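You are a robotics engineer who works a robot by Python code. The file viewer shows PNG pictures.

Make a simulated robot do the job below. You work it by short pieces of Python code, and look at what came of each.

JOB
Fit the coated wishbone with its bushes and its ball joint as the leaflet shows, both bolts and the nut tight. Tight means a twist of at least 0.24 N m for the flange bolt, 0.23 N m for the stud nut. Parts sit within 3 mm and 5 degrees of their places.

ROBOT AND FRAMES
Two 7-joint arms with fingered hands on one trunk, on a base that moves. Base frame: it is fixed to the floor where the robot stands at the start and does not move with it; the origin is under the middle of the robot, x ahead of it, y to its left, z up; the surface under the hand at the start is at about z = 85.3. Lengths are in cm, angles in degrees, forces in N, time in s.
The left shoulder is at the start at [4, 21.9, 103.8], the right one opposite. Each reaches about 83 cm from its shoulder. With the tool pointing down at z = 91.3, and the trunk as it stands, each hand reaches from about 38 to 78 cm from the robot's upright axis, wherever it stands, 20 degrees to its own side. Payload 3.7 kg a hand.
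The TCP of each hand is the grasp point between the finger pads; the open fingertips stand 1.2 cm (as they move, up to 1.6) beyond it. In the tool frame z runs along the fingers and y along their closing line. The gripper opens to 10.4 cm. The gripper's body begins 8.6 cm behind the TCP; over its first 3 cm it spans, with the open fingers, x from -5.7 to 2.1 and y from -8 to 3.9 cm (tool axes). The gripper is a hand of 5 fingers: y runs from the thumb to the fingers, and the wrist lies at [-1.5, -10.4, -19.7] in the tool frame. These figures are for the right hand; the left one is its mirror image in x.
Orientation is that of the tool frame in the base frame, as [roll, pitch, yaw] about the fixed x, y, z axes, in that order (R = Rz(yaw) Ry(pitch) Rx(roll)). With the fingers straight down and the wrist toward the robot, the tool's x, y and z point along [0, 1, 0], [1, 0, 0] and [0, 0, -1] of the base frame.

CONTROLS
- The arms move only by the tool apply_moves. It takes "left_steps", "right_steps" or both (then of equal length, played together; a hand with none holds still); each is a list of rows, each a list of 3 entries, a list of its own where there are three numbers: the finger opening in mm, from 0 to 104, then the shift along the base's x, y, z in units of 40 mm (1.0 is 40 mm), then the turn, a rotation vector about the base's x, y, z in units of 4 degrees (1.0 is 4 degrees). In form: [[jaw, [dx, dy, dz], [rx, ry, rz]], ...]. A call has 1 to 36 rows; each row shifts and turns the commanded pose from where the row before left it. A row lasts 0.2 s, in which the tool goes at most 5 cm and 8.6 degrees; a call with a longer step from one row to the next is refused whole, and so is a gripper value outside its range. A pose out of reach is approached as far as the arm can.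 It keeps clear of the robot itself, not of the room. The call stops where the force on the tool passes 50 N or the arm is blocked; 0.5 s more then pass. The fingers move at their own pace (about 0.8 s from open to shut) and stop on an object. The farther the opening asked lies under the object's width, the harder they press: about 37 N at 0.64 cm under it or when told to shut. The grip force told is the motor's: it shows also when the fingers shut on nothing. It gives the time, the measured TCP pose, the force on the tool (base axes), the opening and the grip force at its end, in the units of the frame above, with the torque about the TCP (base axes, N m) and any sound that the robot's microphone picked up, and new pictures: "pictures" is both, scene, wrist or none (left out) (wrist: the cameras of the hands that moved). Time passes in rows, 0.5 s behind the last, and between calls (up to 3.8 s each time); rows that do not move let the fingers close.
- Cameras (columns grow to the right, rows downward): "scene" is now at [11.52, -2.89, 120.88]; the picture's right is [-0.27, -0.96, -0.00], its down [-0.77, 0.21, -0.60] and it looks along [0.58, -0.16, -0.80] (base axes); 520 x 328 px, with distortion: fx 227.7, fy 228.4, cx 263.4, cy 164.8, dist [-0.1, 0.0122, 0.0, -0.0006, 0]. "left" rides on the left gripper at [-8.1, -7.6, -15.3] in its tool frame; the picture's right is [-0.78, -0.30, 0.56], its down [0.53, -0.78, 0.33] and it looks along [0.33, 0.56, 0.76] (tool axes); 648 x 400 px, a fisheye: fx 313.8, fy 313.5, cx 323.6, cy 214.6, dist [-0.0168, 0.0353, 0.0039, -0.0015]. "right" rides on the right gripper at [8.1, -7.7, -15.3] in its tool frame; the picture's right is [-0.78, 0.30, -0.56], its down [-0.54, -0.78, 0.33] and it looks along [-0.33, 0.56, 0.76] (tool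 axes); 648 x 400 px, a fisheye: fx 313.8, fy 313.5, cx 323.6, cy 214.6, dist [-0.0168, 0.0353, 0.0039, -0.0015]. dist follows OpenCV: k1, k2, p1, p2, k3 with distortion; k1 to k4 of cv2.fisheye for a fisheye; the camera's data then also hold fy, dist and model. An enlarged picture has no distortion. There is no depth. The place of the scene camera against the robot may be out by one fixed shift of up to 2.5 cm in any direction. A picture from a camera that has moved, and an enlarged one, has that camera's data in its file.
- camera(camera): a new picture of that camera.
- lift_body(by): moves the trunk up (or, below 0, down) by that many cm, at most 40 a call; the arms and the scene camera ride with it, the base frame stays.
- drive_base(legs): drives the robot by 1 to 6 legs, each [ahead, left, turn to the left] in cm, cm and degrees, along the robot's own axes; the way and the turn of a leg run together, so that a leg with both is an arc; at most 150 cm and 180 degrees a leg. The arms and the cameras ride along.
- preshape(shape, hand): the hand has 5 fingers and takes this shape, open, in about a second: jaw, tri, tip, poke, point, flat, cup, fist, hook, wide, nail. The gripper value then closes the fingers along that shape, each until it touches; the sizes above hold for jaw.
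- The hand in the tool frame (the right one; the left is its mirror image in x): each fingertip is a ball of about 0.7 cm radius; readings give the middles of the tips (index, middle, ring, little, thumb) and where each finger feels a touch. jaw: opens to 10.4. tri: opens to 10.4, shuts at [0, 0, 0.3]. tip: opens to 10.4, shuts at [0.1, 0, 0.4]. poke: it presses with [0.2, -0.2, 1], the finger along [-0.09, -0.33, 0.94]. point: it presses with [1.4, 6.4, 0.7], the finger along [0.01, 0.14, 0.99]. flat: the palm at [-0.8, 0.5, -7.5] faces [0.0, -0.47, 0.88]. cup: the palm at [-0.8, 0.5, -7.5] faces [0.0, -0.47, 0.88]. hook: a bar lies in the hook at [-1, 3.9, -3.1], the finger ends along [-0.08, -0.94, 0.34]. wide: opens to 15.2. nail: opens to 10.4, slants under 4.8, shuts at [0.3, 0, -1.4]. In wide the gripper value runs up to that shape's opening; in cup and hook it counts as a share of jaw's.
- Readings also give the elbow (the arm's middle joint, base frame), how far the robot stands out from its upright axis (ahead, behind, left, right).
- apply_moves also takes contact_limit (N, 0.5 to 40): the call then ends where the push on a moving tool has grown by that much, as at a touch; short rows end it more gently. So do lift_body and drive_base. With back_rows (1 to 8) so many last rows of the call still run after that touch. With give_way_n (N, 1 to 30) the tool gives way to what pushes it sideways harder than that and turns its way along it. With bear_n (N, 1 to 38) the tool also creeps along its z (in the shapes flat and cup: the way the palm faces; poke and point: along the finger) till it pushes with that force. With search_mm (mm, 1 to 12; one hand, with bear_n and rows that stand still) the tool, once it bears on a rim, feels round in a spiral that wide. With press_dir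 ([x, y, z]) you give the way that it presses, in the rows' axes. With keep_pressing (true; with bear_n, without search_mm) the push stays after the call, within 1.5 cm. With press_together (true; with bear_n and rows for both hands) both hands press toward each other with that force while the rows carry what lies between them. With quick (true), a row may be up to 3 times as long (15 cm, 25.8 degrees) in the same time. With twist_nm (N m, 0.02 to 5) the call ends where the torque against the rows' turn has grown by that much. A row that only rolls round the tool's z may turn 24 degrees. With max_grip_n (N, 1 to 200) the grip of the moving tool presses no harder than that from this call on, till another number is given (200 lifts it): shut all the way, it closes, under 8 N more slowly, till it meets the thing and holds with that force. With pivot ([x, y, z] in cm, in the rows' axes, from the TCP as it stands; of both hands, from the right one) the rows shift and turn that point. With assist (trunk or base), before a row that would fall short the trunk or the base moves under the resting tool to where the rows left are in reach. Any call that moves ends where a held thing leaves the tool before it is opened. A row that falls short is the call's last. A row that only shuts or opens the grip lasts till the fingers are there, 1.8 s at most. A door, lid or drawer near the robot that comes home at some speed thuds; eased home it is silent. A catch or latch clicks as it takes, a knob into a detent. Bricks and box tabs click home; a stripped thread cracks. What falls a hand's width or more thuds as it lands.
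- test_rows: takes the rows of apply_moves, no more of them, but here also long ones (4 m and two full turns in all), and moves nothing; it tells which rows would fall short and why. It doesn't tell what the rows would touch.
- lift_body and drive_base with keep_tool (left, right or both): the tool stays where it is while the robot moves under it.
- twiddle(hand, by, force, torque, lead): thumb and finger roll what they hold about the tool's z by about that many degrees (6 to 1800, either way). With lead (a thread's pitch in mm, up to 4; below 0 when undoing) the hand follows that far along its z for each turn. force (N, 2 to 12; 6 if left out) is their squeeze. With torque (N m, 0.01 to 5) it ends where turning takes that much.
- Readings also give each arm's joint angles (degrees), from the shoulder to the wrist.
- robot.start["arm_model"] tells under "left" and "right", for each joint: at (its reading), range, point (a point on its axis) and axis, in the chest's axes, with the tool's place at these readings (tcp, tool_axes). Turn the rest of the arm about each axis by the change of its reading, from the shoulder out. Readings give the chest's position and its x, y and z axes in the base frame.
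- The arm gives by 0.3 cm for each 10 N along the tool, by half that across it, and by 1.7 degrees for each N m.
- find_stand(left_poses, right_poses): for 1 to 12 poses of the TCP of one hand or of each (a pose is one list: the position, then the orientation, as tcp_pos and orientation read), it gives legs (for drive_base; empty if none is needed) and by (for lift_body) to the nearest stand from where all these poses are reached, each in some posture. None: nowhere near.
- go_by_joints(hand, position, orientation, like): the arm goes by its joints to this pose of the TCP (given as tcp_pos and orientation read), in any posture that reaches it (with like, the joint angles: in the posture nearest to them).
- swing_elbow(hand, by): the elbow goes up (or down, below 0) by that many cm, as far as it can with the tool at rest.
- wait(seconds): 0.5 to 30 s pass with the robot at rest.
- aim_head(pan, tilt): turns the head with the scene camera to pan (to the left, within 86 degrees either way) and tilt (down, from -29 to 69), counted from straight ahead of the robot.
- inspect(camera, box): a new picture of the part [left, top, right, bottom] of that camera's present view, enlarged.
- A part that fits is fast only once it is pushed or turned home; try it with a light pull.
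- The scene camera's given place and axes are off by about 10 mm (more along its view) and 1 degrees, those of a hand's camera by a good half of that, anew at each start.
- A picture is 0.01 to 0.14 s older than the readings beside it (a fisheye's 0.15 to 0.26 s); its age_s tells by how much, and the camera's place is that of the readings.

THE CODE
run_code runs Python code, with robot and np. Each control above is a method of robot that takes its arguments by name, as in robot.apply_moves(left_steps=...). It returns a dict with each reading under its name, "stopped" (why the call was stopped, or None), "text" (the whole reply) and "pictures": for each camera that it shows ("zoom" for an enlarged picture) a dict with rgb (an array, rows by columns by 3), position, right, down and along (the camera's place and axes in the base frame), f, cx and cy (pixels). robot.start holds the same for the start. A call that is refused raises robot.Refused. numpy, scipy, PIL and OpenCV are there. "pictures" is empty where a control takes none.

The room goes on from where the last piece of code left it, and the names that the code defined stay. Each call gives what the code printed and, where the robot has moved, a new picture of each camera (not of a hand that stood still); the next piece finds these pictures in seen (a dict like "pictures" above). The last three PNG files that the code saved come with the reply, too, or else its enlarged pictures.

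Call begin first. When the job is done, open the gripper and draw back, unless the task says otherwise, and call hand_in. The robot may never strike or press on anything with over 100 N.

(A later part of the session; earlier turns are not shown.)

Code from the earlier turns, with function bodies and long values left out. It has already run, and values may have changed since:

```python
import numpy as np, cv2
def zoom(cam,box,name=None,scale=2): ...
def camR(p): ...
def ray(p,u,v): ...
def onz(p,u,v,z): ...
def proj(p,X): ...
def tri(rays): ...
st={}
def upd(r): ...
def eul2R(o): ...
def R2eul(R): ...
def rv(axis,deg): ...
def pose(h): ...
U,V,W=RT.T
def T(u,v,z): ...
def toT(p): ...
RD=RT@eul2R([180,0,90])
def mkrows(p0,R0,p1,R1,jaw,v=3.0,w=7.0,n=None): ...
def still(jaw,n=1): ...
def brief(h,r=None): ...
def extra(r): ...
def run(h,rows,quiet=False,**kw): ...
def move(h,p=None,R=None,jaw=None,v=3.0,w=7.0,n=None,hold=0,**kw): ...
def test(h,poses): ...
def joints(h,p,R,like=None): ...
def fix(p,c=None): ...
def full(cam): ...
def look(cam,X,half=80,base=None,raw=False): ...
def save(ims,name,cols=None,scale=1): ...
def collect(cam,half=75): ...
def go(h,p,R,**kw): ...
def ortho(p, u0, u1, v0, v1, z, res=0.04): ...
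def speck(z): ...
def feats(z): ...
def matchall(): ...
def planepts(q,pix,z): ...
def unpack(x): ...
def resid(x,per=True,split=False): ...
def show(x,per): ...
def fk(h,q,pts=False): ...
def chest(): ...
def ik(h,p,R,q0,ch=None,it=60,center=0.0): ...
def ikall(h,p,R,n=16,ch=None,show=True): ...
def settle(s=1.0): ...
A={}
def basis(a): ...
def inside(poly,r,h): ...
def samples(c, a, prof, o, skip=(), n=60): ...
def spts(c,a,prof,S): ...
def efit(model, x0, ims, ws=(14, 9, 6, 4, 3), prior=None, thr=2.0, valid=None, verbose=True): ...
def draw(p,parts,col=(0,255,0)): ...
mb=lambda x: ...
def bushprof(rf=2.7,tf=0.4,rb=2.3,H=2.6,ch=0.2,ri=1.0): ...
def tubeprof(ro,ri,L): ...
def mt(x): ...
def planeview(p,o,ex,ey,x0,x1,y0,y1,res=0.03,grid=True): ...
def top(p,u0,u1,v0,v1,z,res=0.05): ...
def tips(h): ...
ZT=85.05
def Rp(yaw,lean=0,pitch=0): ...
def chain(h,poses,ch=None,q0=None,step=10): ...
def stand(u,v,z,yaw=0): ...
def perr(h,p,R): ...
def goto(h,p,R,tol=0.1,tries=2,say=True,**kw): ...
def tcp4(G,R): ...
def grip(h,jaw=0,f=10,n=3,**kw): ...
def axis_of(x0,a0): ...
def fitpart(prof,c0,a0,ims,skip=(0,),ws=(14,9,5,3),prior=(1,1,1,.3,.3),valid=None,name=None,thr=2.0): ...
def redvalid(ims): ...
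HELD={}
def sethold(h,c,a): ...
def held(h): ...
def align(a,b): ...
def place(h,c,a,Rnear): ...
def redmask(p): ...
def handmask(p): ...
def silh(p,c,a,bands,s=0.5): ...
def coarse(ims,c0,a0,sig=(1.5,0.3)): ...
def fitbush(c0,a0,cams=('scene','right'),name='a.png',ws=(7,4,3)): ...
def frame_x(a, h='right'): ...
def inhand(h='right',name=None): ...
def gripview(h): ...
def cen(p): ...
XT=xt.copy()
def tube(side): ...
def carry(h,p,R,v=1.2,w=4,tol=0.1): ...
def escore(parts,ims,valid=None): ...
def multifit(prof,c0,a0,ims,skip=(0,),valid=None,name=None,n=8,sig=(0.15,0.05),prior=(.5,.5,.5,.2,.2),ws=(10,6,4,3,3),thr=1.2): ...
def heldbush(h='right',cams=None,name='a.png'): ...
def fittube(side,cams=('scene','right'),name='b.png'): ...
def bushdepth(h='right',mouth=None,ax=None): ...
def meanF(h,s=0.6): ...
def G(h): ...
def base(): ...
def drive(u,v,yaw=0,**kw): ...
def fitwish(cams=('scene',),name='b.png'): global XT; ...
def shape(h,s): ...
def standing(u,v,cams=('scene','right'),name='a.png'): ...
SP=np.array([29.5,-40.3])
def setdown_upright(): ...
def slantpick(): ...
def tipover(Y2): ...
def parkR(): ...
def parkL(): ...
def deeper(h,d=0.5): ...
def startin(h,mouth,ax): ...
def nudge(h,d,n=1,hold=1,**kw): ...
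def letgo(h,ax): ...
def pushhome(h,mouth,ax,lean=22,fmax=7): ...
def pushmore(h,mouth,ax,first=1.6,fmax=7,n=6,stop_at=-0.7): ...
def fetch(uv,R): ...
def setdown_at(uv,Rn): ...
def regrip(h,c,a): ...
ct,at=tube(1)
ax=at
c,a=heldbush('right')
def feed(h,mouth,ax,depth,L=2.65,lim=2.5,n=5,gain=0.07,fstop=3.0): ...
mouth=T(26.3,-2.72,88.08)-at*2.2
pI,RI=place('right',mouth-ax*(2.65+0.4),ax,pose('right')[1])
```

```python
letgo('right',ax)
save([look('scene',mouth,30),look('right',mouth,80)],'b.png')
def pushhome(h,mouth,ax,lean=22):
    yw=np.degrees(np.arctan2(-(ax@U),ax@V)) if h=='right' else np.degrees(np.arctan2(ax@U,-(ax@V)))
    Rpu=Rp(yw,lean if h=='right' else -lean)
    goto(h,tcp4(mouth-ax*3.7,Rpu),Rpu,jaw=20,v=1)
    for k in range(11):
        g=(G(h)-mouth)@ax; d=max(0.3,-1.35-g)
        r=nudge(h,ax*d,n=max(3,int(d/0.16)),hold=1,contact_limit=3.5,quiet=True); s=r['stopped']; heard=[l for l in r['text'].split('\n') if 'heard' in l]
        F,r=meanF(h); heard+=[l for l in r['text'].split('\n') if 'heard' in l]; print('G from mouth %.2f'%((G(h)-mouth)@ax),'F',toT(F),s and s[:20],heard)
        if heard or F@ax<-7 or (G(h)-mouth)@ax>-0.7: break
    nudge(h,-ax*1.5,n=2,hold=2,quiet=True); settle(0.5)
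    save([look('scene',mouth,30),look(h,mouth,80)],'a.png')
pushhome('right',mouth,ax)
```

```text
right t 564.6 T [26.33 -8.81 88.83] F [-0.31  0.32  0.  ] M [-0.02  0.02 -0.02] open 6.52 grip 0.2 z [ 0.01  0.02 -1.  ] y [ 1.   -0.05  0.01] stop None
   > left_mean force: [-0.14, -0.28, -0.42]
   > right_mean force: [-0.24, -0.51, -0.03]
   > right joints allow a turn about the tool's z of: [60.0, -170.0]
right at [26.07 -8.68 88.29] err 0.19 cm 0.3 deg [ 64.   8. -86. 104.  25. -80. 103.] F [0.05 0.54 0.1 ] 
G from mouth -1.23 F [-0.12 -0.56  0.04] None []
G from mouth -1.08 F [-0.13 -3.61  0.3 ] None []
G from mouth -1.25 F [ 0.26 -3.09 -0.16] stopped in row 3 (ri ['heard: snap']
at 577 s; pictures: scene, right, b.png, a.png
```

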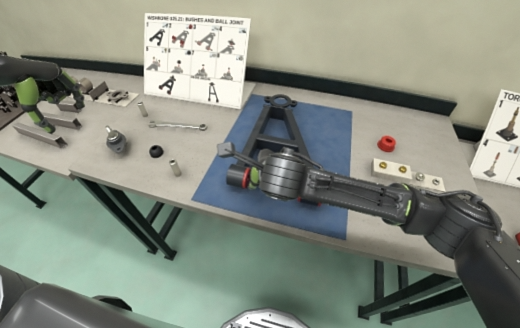

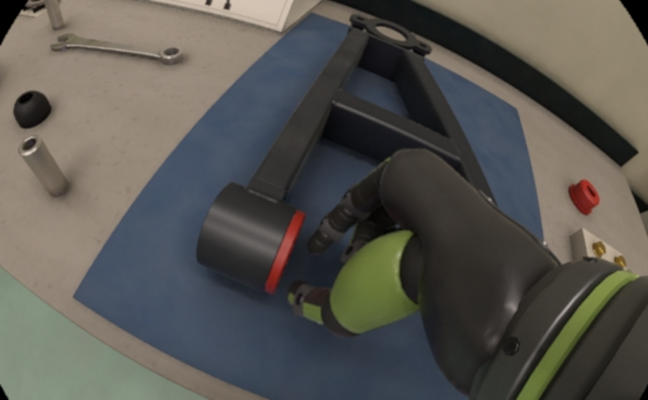

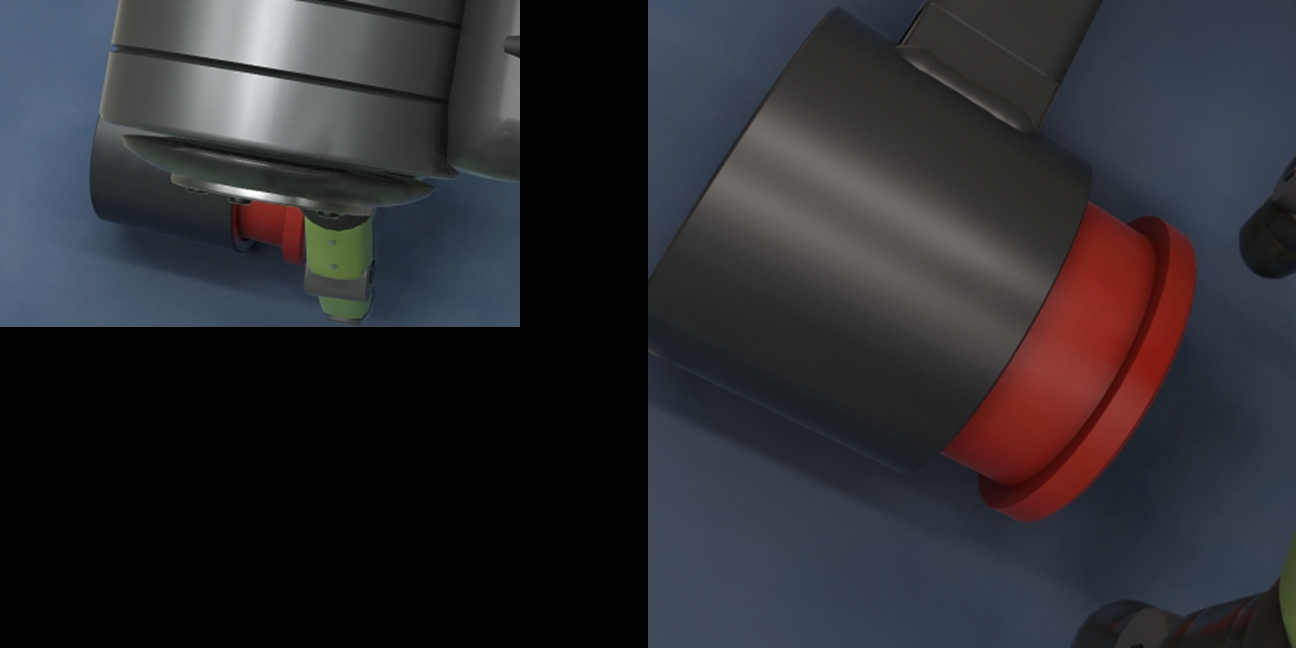

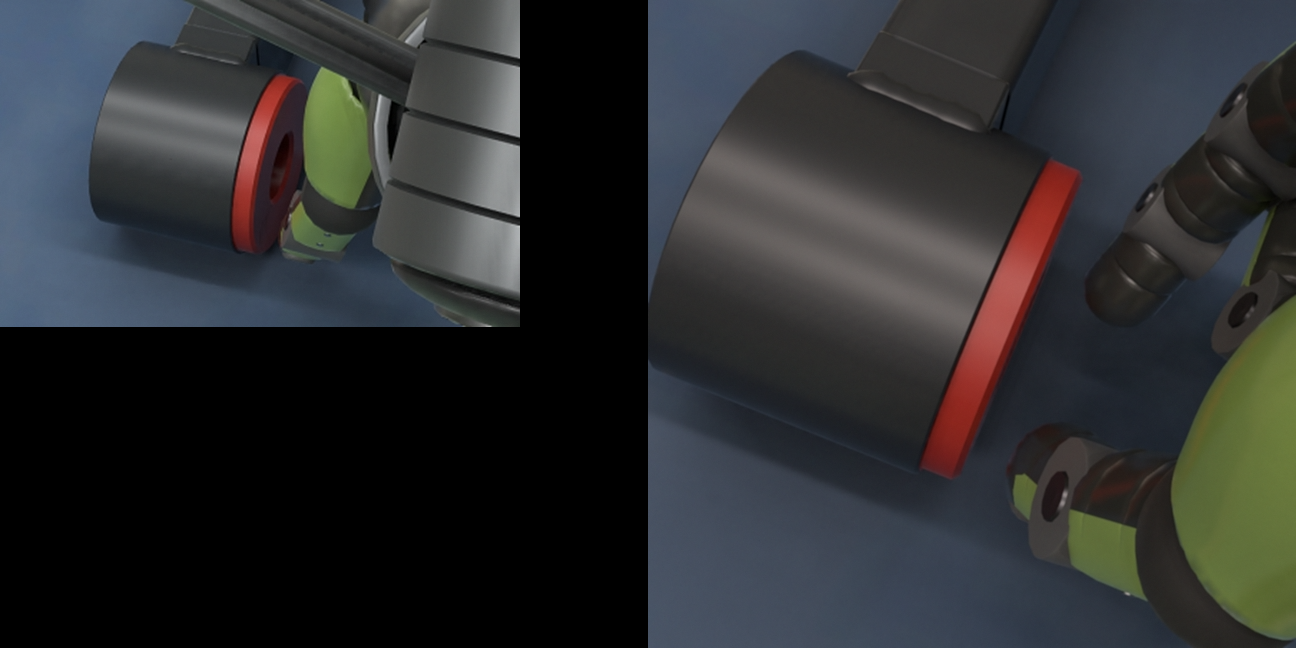

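```python
goto('right',pose('right')[0]+10*W,RD,tries=0)
goto('right',T(40,-35,100),RD,tries=0)
shape('right','tri'); upd(robot.aim_head(pan=-12,tilt=42))
goto('right',T(52,-43,97),RD,jaw=62,tries=0)
c,a=fetch(np.array([52.07,-43.09]),RD)
carry('right',T(50,-31,88.8),RD,v=2,tol=1); carry('right',T(32,-31,88.8),RD,v=2,tol=1)
setdown_at(SP,RD); shape('right','tip')
upd(robot.aim_head(pan=-12,tilt=45))
c,a=slantpick()
```

```text
right at [26.2  -6.93 98.38] err 0.15 cm 0.1 deg [ 88.  -7. -88.  91.  51. -97.  95.] F [ 0.21 -0.35  0.  ] 
right at [ 39.69 -34.87  99.9 ] err 0.35 cm 0.1 deg [ 88.  36. -84.  98.  56. -77.  64.] F [0.38 0.12 0.1 ] 
right at [ 51.95 -43.18  97.19] err 0.26 cm 0.1 deg [ 85.  30. -82.  60.  63. -61.  35.] F [0.19 0.06 0.  ] 
right at [ 52.09 -43.11  93.  ] err 0.03 cm 0.3 deg [ 81.  29. -82.  60.  60. -57.  37.] F [-0.72  0.3  -0.9 ] 
   scores [np.float32(13.74), np.float32(13.74), np.float32(13.74), np.float32(13.74), np.float32(13.74)] best [-0.01  0.05  0.12  0.    0.  ]
standing [ 52.05 -43.04  85.17]
right at [ 51.92 -42.94  90.08] err 0.18 cm 0.4 deg [ 79.  28. -84.  58.  59. -54.  38.] F [-0.05 -0.85 -0.1 ] 
right t 592.3 T [ 52.1  -42.96  87.02] F [-0.57 -0.18  0.2 ] M [-0.04 -0.03  0.01] open 6.19 grip 0.0 z [ 0. -0. -1.] y [1. 0. 0.] stop None
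   > right joints allow a turn about the tool's z of: [60.0, -40.0]
right t 594.7 T [ 52.07 -43.    87.  ] F [-0.22  0.04 -0.5 ] M [ 0.03 -0.01  0.  ] open 3.77 grip 7.5 z [ 0. -0. -1.] y [1. 0. 0.] stop None
   > left_mean force: [-0.06, 0.05, 0.11]
   > right_mean force: [0.02, 0.09, 0.02]
   > right_touch: [[0.94, 2.07, 0.44], [-0.74, 1.84, 0.41], -, -, [0.1, -2.47, 0.33]]
   > right joints allow a turn about the tool's z of: [60.0, -40.0]
   tips [0.88, 2.49, 0.39] [0.04, -2.83, 0.28]
   scores [np.float32(10.05), np.float32(10.04), np.float32(10.04), np.float32(6.79), np.float32(6.22), np.float32(5.86), np.float32(5.68), np.float32(4.13)] best [-0.14  0.24  0.05  0.01 -0.  ]
bush [ 51.81 -43.08  86.71] [0.   0.01 1.  ] in tool [ 0.15 -0.22  1.9 ] [ 0.  0. -1.]
right at [ 50.03 -30.97  88.73] err 0.08 cm 0.3 deg [ 79.  17. -87.  61.  52. -60.  53.] F [-0.15  0.48 -0.5 ] 
right at [ 32.05 -31.05  88.83] err 0.07 cm 0.4 deg [ 76.  35. -91. 111.  40. -79.  82.] F [-0.05 -0.54 -0.7 ] 
right at [ 29.75 -40.45  88.42] err 0.08 cm 0.2 deg [ 75.  53. -91. 120.  39. -71.  76.] F [ 0.19  0.06 -0.3 ] 
right at [ 29.6  -40.43  87.61] err 0.14 cm 0.1 deg [ 74.  53. -92. 120.  38. -70.  77.] F [-0.15  0.16  0.  ] 
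flange at [ 29.59 -40.39  84.99]
right at [ 29.71 -40.53  93.94] err 0.12 cm 0.4 deg [ 80.  54. -86. 123.  48. -77.  73.] F [-0.2  -0.37 -0.7 ] 
right at [ 29.5  -40.44  92.78] err 0.11 cm 0.5 deg [ 63.  73. -83. 115.  73. -21.  61.] F [-0.13 -0.25 -0.4 ] 
   scores [np.float32(9.59), np.float32(9.58), np.float32(9.58), np.float32(9.57), np.float32(9.57)] best [-0.04 -0.11  0.    0.   -0.  ]
standing [ 29.49 -40.42  85.05]
right at [ 29.52 -40.5   89.34] err 0.10 cm 0.3 deg [ 63.  71. -88. 112.  70. -16.  62.] F [-0.35  0.1   0.4 ] 
right t 617.9 T [ 29.55 -40.35  86.76] F [-0.49 -0.46 -0.6 ] M [ 0.02 -0.04  0.  ] open 6.48 grip 0.0 z [ 0.    0.71 -0.71] y [ 1. -0.  0.] stop None
   > right joints allow a turn about the tool's z of: [160.0, 0.0]
right t 619.8 T [ 29.56 -40.35  86.79] F [ 0.35 -0.1  -0.6 ] M [0.04 0.03 0.  ] open 3.91 grip 5.5 z [ 0.    0.71 -0.71] y [ 1. -0.  0.] stop None
   > left_mean force: [0.05, 0.02, -0.06]
   > right_mean force: [-0.16, 0.17, -0.03]
   > right_touch: [[0.02, 2.01, 0.39], -, -, -, [0.0, -2.35, 0.44]]
   > right joints allow a turn about the tool's z of: [160.0, 0.0]
   tips [-0.07, 2.49, 0.37] [-0.03, -3.04, 0.26]
(array([-1.28, -0.08,  1.18]), array([ 0.71,  0.  , -0.71]))
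right t 620.7 T [ 29.61 -40.53  87.64] F [-0.24  0.45 -0.4 ] M [-0.    0.01 -0.05] open 3.92 grip 5.8 z [ 0.    0.71 -0.71] y [ 1. -0.  0.] stop None
   > left_mean force: [-0.24, -0.15, 0.01]
   > right_mean force: [-0.16, -0.02, -0.48]
   > right_touch: [[0.0, 2.07, 0.45], -, -, -, [0.02, -2.4, 0.28]]
   > right joints allow a turn about the tool's z of: [180.0, 0.0]
   scores [np.float32(11.67), np.float32(11.32), np.float32(9.28), np.float32(9.23), np.float32(8.23), np.float32(7.77), np.float32(6.27), np.float32(5.17)] best [-0.17  0.18  0.1   0.01 -0.01]
bush [ 29.33 -40.47  85.99] [0.01 0.01 1.  ] in tool [-1.12 -0.29  1.19] [ 0.71  0.01 -0.7 ]
at 621 s; pictures: scene, right, b.png, a.png
```

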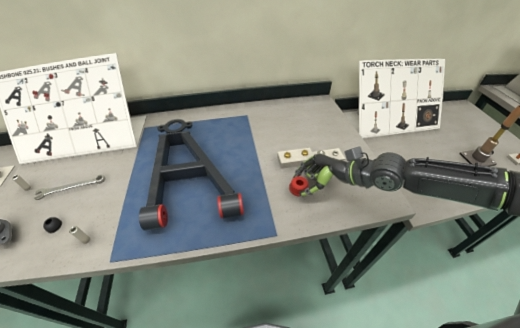

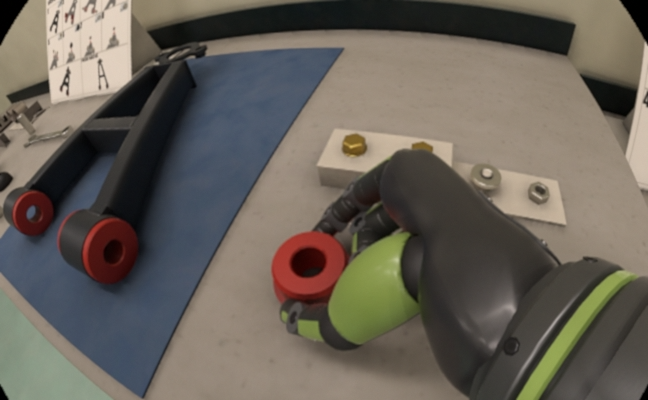

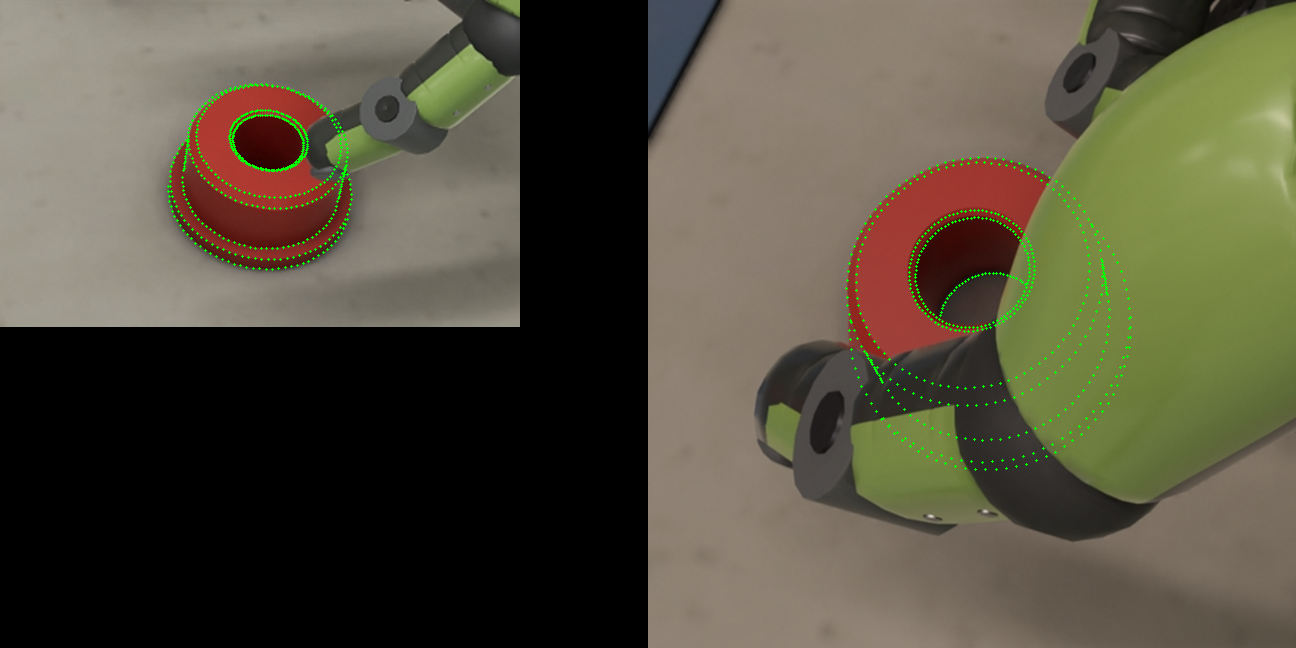

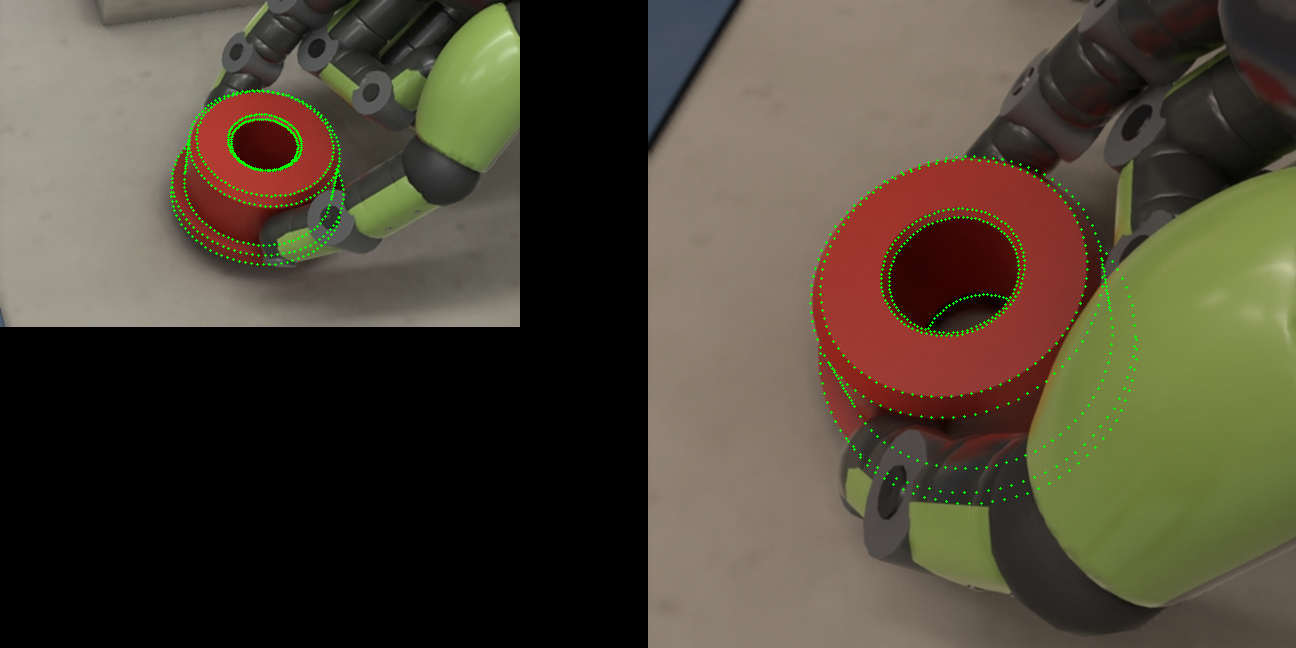

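```python
c,a=tipover(90)
parkR(); settle(0.5)
c,a=fitbush(c,a,cams=('scene',),name=None); c[2]=ZT+2.74
goto('left',T(24,20,104),RD,tries=0); settle(0.8)
b=full('left'); A['l_sl1']=look('left',T(26,12,87.6),45,b); A['l_boot']=look('left',T(32,20,86),45,b)
upd(robot.aim_head(pan=25,tilt=42)); settle(0.5); A['s_sl1']=look('scene',T(26,12,87.6),30)
save([A['l_sl1'],A['s_sl1']],'c.png')
upd(robot.aim_head(pan=-12,tilt=45))
goto('left',T(26,-15,108),Rp(-45),tries=0)
c,a=regrip('left',c,a)
```

```text
20 open 3.92 err 0.27 0.7 [ 72.  64. -91. 109.  79. -32.  35.] (array([256.39, 323.65]), np.int32(73350)) None
40 open 3.96 err 0.06 0.2 [ 77.  60. -93. 113.  68. -43.  25.] (array([255.86, 323.58]), np.int32(72832)) None
60 open 3.96 err 0.13 0.4 [ 80.  60. -97. 120.  54. -44.  15.] (array([254.65, 323.36]), np.int32(71468)) None
80 open 3.96 err 0.17 0.4 [  76.   64. -100.  126.   34.  -37.    3.] (array([251.25, 323.25]), np.int32(67354)) None
100 open 3.96 err 0.24 0.3 [ 61.  71. -95. 125.   3. -17.  -0.] (array([257.66, 319.76]), np.int32(62812)) None
right t 631.0 T [ 27.7  -40.09  87.4 ] F [-0.87 -0.58  0.  ] M [ 0.02 -0.    0.03] open 3.97 grip 6.0 z [ 0.82  0.01 -0.58] y [-0.01  1.   -0.  ] stop stopped in row 9 (right hand): the force on the tool changed by as much as was asked; the commanded pose now lies on the row's line, as far along as the tool got
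   > right_touch: [[-0.01, 2.11, 0.38], -, -, -, [0.14, -2.36, 0.32]]
   > right joints allow a turn about the tool's z of: [150.0, -200.0]
   > stopped in row 9 (right hand): the force on the tool changed by as much as was asked; the commanded pose now lies on the row's line, as far along as the tool got
flange centre [ 29.33 -40.37  87.62]
right at [ 27.71 -40.22  94.39] err 0.13 cm 0.1 deg [  80.   75. -103.  132.   24.  -20.  -12.] F [ 0.68  0.52 -0.1 ] 
right at [ 20.11 -66.06 109.96] err 0.13 cm 0.2 deg [106.  98. -80. 114.  94. -78.   8.] F [ 1.24  0.38 -0.8 ] 
fit [-0.304, 0.255, 0.461, 0.001, -0.004] n 326 med px 0.48
bush flange centre [ 29.53 -41.09  87.46] axis [-0.98  0.04 -0.2 ]
left at [ 24.05  20.19 103.66] err 0.39 cm 0.2 deg [ 79.  94. -68. 117.  80. -66.  26.] F [0.3  0.72 0.4 ] 
left at [ 25.69 -15.15 108.02] err 0.34 cm 0.5 deg [ 92.  43. -71. 118.  82. -75.  32.] F [-0.39 -0.43  0.4 ] 
left at [ 27.24 -41.06  92.68] err 0.12 cm 0.4 deg [ 78.   1. -84.  81.  76. -55. -17.] F [ 0.16  0.15 -0.2 ] 
fit [-0.111, 0.079, 0.182, 0.003, 0.003] n 571 med px 0.50
bush flange centre [ 29.3  -40.98  87.79] axis [-0.98  0.04 -0.21]
left t 661.9 T [ 28.12 -40.97  87.66] F [-0.15  0.16  1.  ] M [0.   0.02 0.01] open 6.06 grip 0.1 z [ 0.2  -0.   -0.98] y [-0.04 -1.   -0.01] stop None
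   > left_touch: [-, [1.02, 0.19, -2.34], -, -, -]
   > left joints allow a turn about the tool's z of: [50.0, -100.0]
   > left_mean force: [0.25, -0.2, 0.65]
   > left_touch: [-, [0.96, 0.23, -2.25], -, -, -]
   > right_mean force: [-0.08, -0.27, 0.04]
left t 664.7 T [ 28.12 -40.96  87.62] F [ 0.14 -0.79 -0.2 ] M [-0.01 -0.06 -0.01] open 3.99 grip 6.4 z [ 0.2  -0.   -0.98] y [-0.04 -1.   -0.01] stop None
   > left_mean force: [-0.03, 0.17, 0.46]
   > left_touch: [[0.03, 1.83, 0.34], -, -, -, [-0.02, -2.73, 0.25]]
   > right_mean force: [0.02, 0.03, 0.01]
   > left joints allow a turn about the tool's z of: [50.0, -100.0]
   tips [0.07, 2.22, 0.41] [-0.03, -3.21, 0.31]
(array([ 1.19, -0.02,  0.07]), array([-1.  ,  0.  ,  0.01]))
open 3.99
   scores [np.float32(6.18), np.float32(5.84), np.float32(5.18), np.float32(4.11), np.float32(3.75), np.float32(3.34), np.float32(3.32), np.float32(3.21)] best [ 0.16  0.48 -0.03 -0.    0.1 ]
bush [ 29.48 -40.56  88.8 ] [-0.97 -0.06 -0.21] in tool [ 1.17 -0.53  0.1 ] [-0.99  0.1   0.01]
at 666 s; pictures: scene, right, left, c.png, b.png, a.png
```

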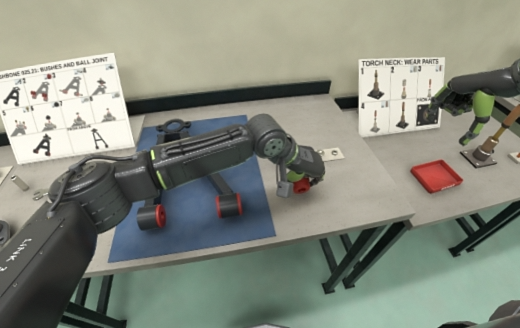

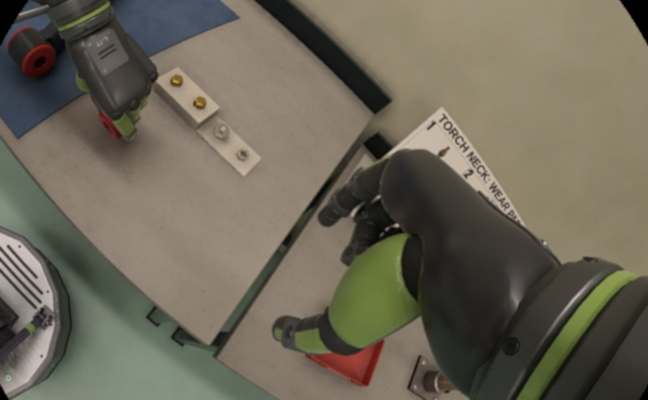

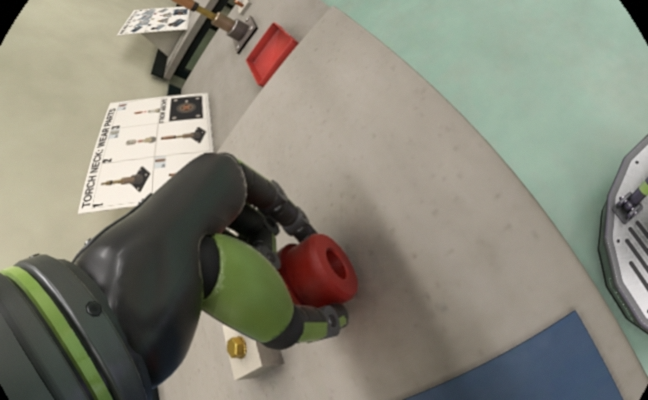

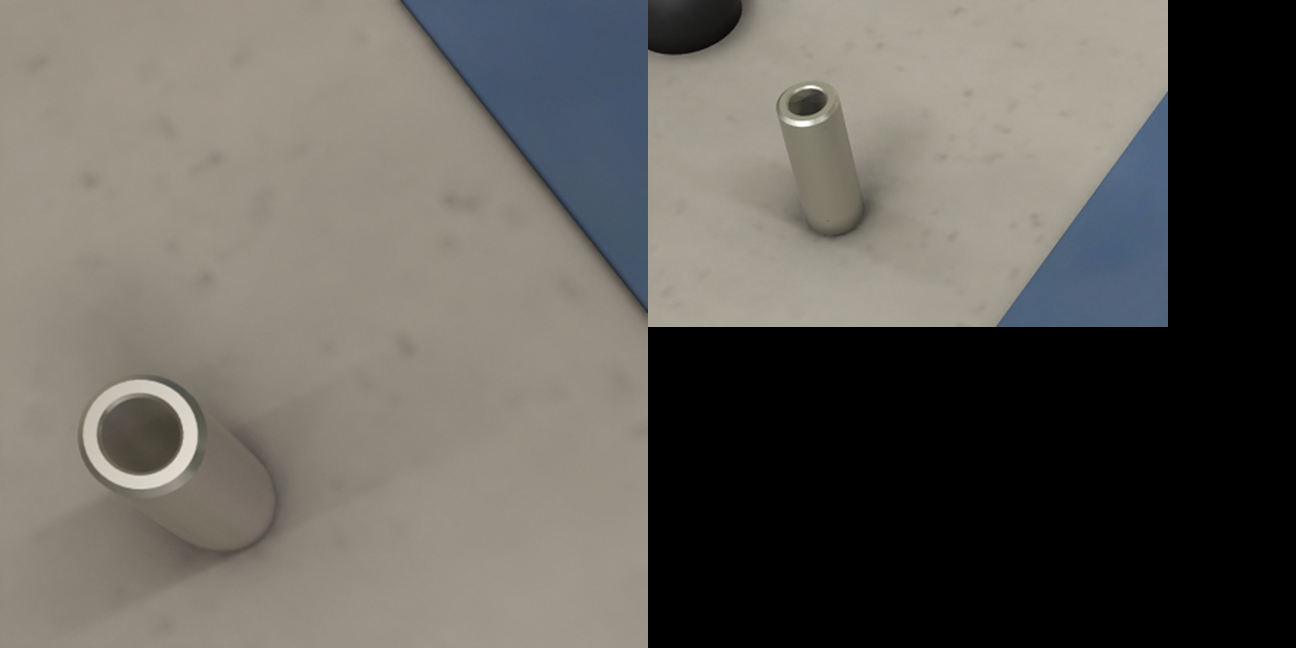

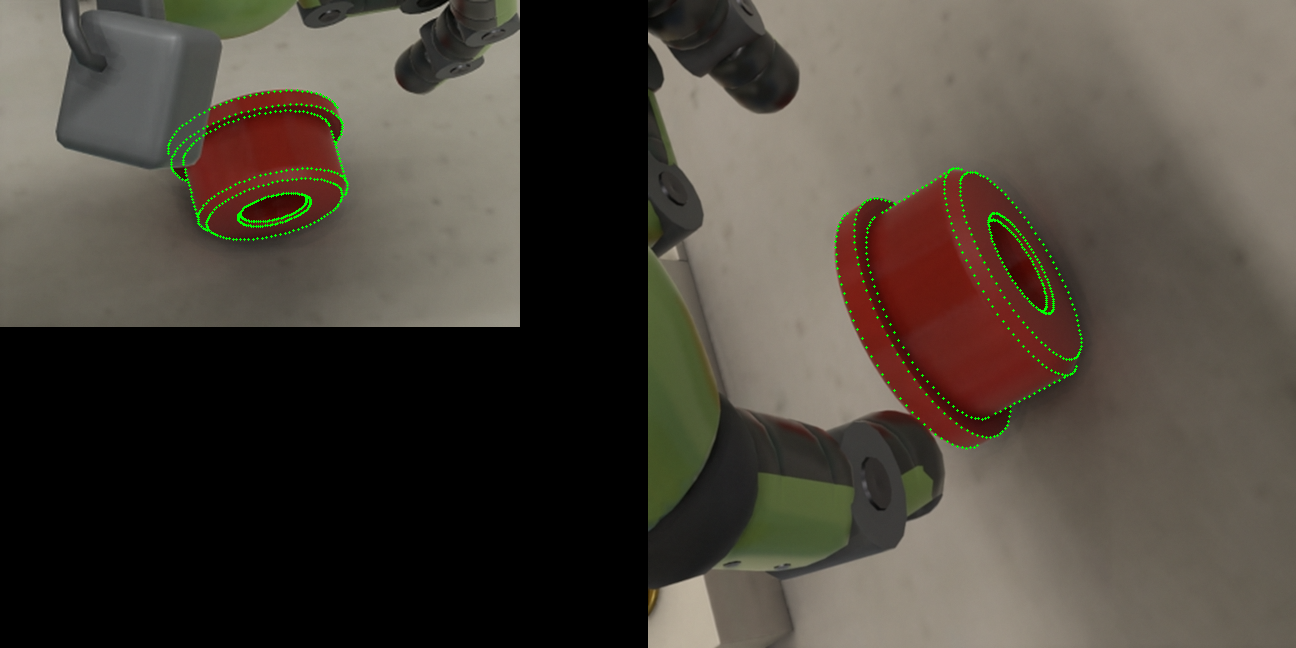

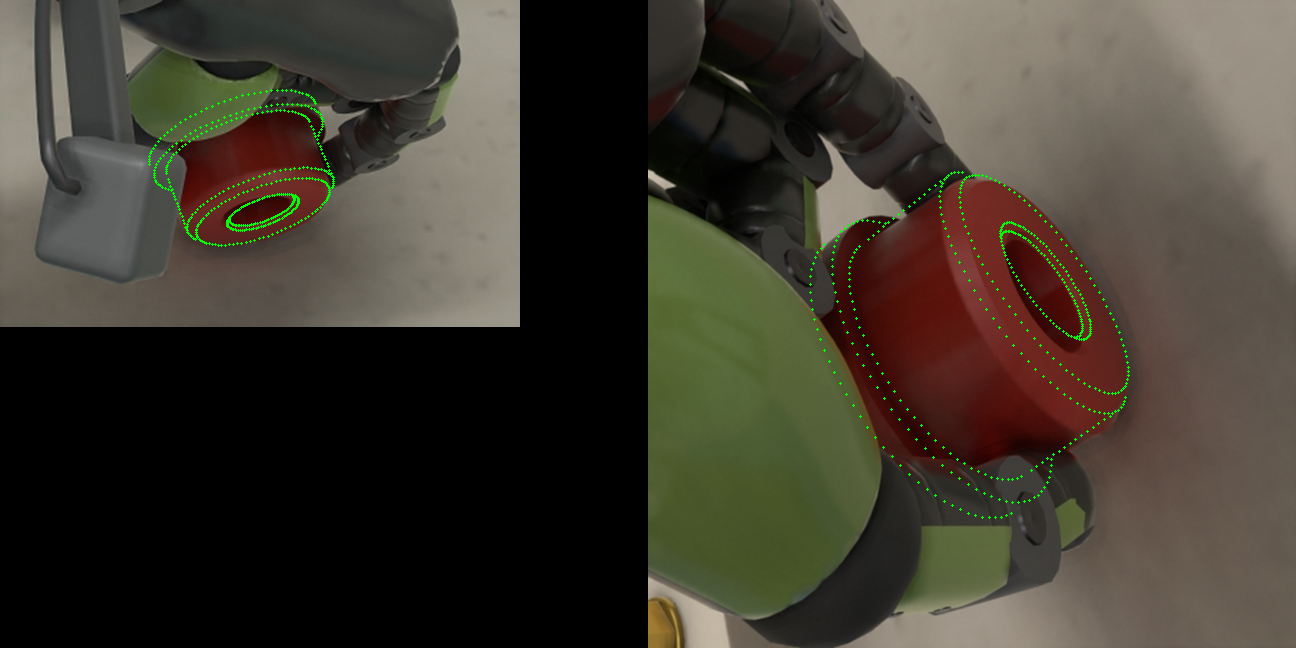

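```python
HELD['left']=(np.array([1.15,-0.45,0.25]),np.array([-1.,0,0]))
c,a=heldbush('left')
X,e=tri([ray(A['l_sl1'],140,434),ray(A['s_sl1'],807-648,101)]); print(toT(X),e)
def slprof(r=1.0,L=5.3,ch=0.15,ri=0.65): return [(ri,0),(r-ch,0),(r,ch),(r,L-ch),(r-ch,L),(ri,L)]
m=lambda x:[(T(x[0],x[1],x[2]),W,slprof(*x[3:]),(0,1))]
xs=efit(m,[toT(X)[0],toT(X)[1],ZT,1.0,toT(X)[2]-ZT,0.15,0.65],[A['l_sl1'],A['s_sl1'],A['l_sl'],A['sl']],ws=(8,5,3,3),prior=[1,1,.02,1,1,1,1])
save([draw(A[k],m(xs)) for k in('l_sl1','s_sl1')],'b.png')
```

```text
scores [np.float32(8.9), np.float32(8.89), np.float32(8.89), np.float32(8.89), np.float32(8.29), np.float32(4.83), np.float32(4.27), np.float32(4.14)] best [ 0.08 -0.03  0.03 -0.01  0.01]
bush [ 29.57 -40.65  88.68] [-0.98  0.03 -0.19] in tool [ 1.24 -0.44  0.23] [-1.    0.01 -0.01]
[24.6  14.9  90.56] [0.07733034135757702, 0.07733034135758035]
fit [24.614, 14.901, 84.761, 0.924, 5.753, 0.111, 0.605] n 754 med px 0.89
at 666 s; pictures: a.png, b.png
```

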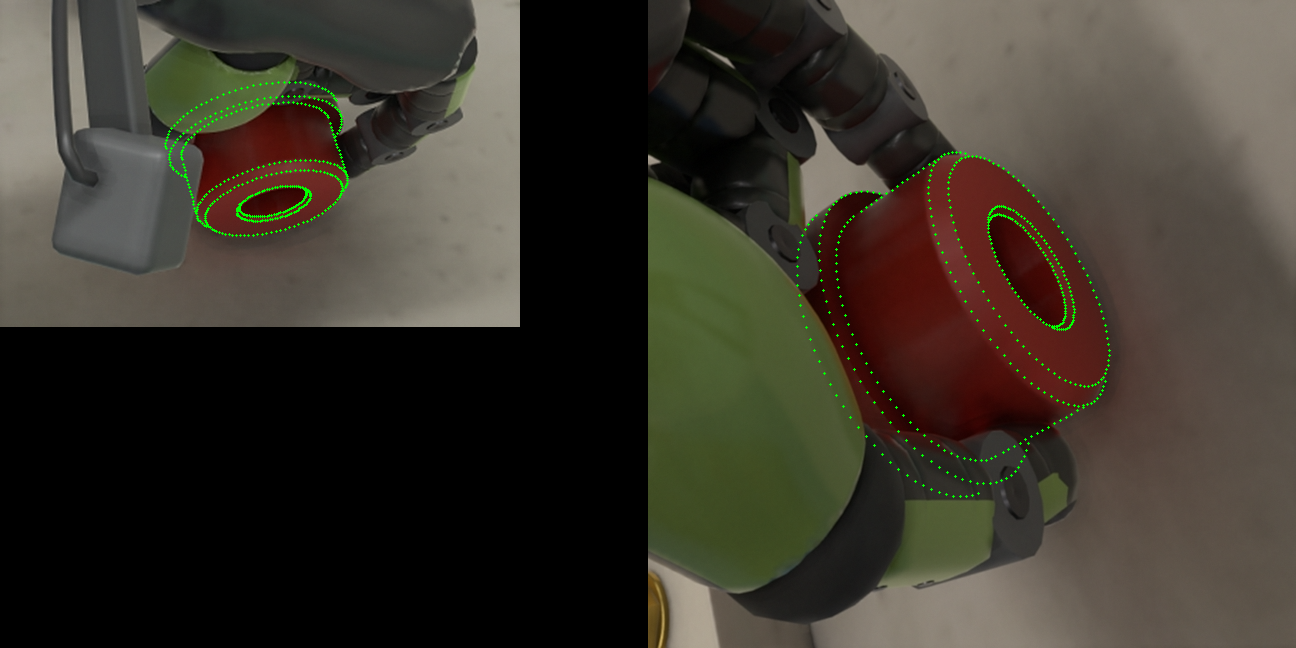

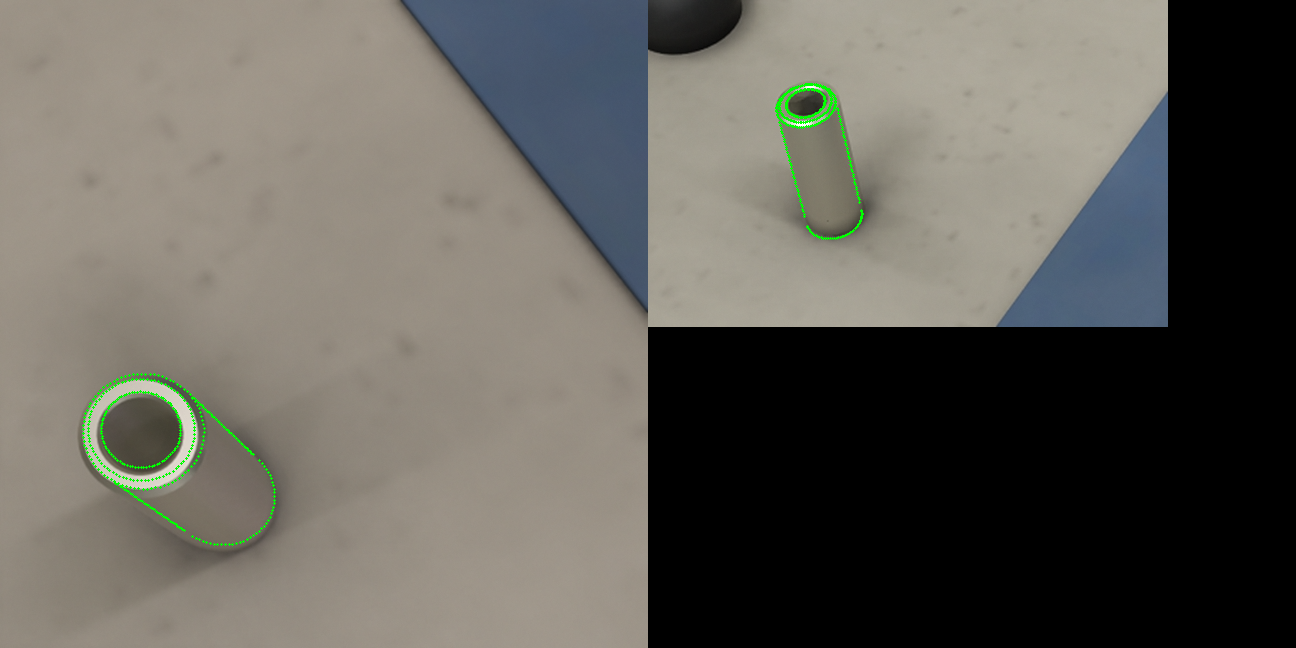

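```python
ct,at=tube(1); mouth=ct+at*2.2; ax=-at
pI,RI=place('left',mouth-ax*(2.65+1.6)+0.6*W,ax,RD)
carry('left',T(27,-33,89.3),rv(W,-40)@RI,tol=1)
carry('left',T(26,-29,94.6),rv(W,-25)@RI,tol=1,v=1.5)
carry('left',T(26,-12,94.6),RI,tol=1,v=1.8)
carry('left',pI+5.8*W,RI,tol=1,v=1.8)
carry('left',pI,RI)
upd(robot.aim_head(pan=22,tilt=45)); settle(0.8)
c,a=heldbush('left'); ct2,at2=fittube(1,('scene','left'))
```

```text
left at [ 27.01 -32.98  89.34] err 0.05 cm 0.4 deg [ 70.  12. -84. 101.  43. -70.  49.] F [ 0.43 -0.71  0.  ] 
left at [ 25.86 -29.02  94.6 ] err 0.14 cm 0.2 deg [ 75.  14. -80. 111.  44. -86.  65.] F [-0.04 -0.22 -1.  ] 
left at [ 25.92 -11.92  94.68] err 0.14 cm 0.4 deg [ 72.  39. -75. 128.  44. -95.  78.] F [ 0.02 -0.41 -0.5 ] 
left at [26.94  2.41 94.68] err 0.10 cm 0.4 deg [ 68.  67. -70. 128.  51. -76.  61.] F [-0.18  0.57 -0.3 ] 
left at [27.07  2.42 88.94] err 0.22 cm 0.3 deg [ 62.  66. -76. 126.  41. -69.  65.] F [-0.27 -0.5  -0.3 ] 
   scores [np.float32(7.1), np.float32(7.07), np.float32(7.05), np.float32(5.43), np.float32(5.3), np.float32(4.04), np.float32(3.91), np.float32(3.56)] best [ 0.09  0.1  -0.02  0.    0.  ]
bush [26.71  3.81 88.7 ] [-0.01 -1.    0.  ] in tool [ 1.36 -0.39  0.25] [-1.    0.   -0.01]
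   scores [np.float32(3.76), np.float32(3.76), np.float32(3.76), np.float32(3.76)] best [ 0.19  0.09 -0.15  0.    0.  ]
tube [26.51 -2.59 87.95] [ 0.02  1.   -0.  ]
at 682 s; pictures: scene, left, a.png, b.png
```

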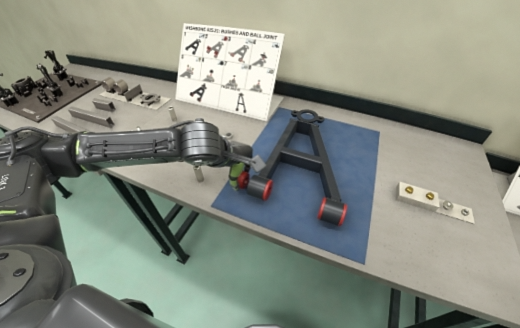

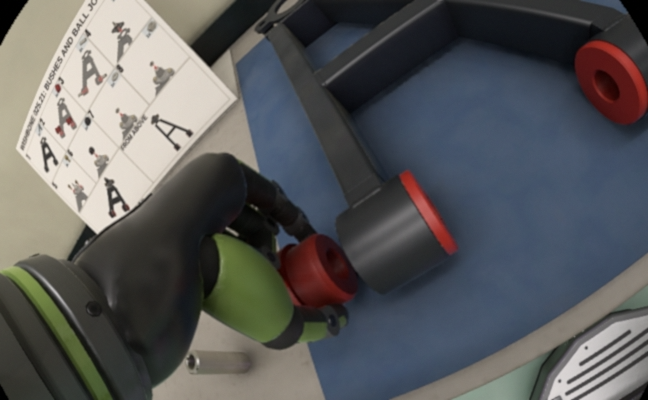

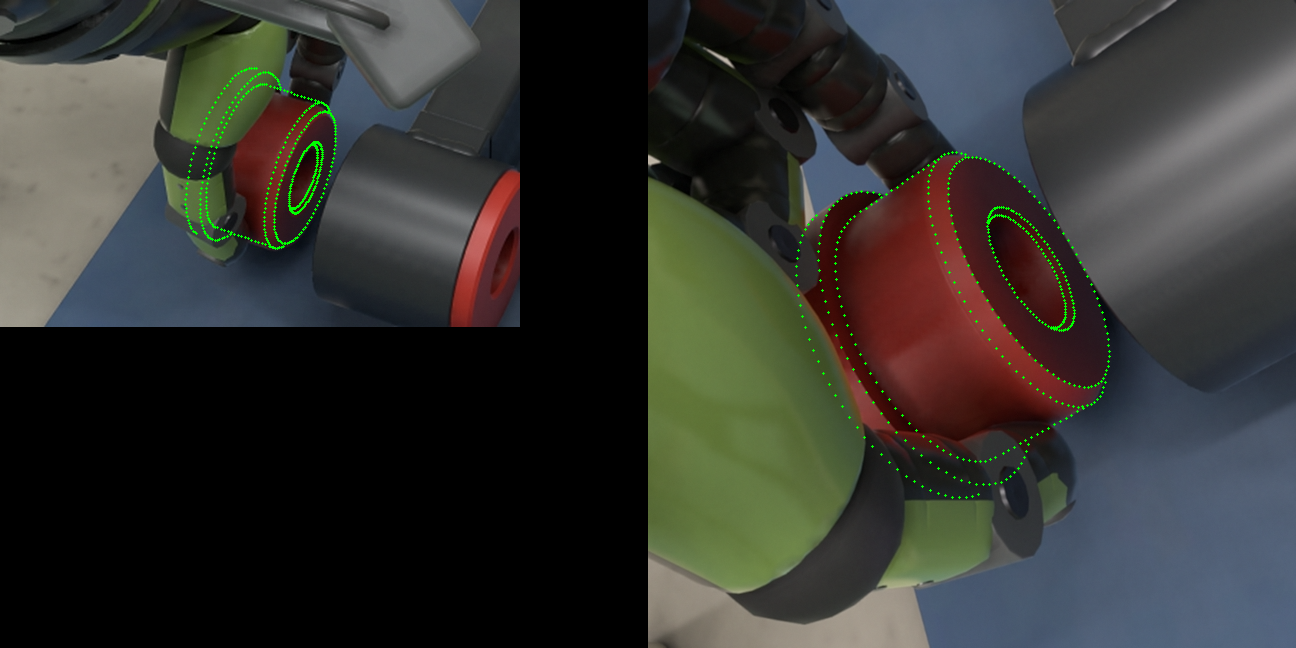

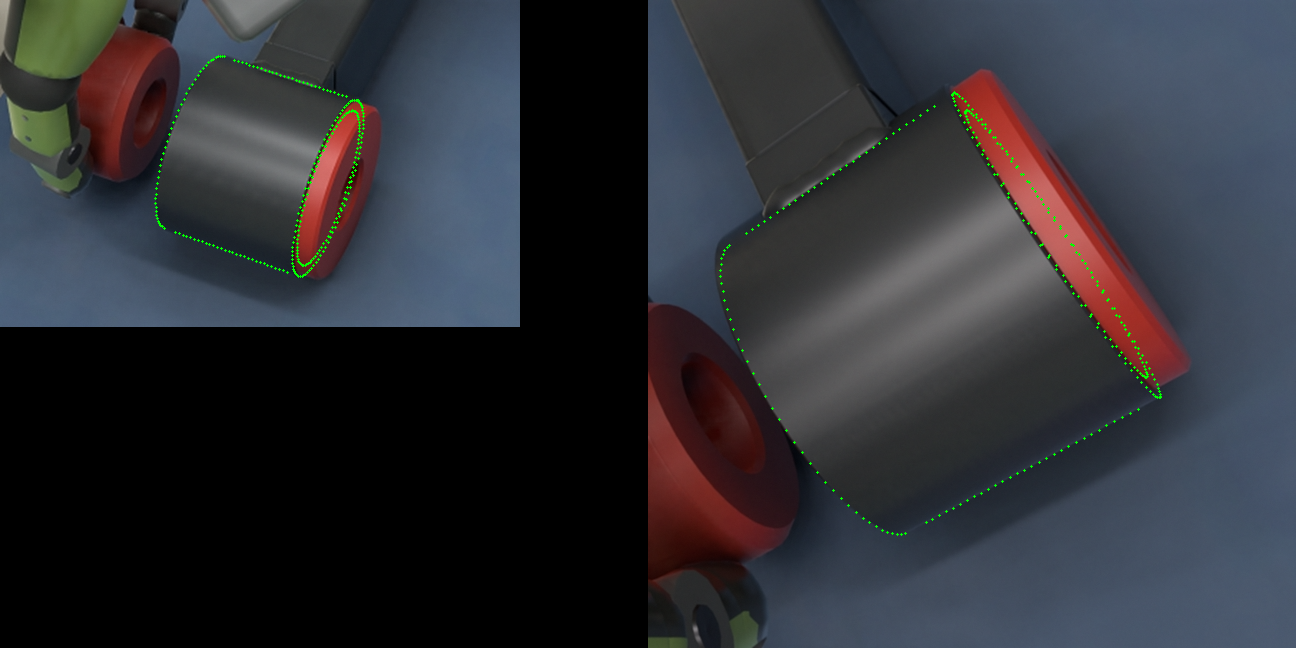

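```python
mouth=T(26.45,-2.62,88.02)+at*2.2
pI,RI=place('left',mouth-ax*(2.65+0.4),ax,pose('left')[1]); carry('left',pI,RI,v=0.6,tol=0.08)
feed('left',mouth,ax,0.72,gain=0.04)
c,a=held('left')
save([look('scene',mouth,30),look('left',mouth,80)],'b.png')
if (c+2.65*a-mouth)@ax>0.5:
    letgo('left',ax); save([look('scene',mouth,30),look('left',mouth,80)],'a.png')
```

```text
left at [26.87  1.31 88.23] err 0.07 cm 0.2 deg [ 62.  64. -76. 126.  39. -70.  66.] F [-0.2  -0.37  0.3 ] 
   depth 0.25 off [ 0.06 -0.   -0.08] F [-0.7   0.66  1.04] open 3.83 stop []
   depth 0.66 off [-0.04  0.   -0.06] F [-0.11  1.94  2.48] open 3.74 stop []
left t 693.0 T [26.92  3.26 88.38] F [ 0.17 -0.89  0.7 ] M [-0.05 -0.03 -0.02] open 6.23 grip 0.0 z [-0.01  0.01 -1.  ] y [ 1.   -0.02 -0.01] stop None
   > left_mean force: [-0.1, 0.23, 0.35]
   > right_mean force: [-0.27, 0.43, -0.04]
   > left joints allow a turn about the tool's z of: [220.0, -110.0]
at 694 s; pictures: scene, left, b.png, a.png
```

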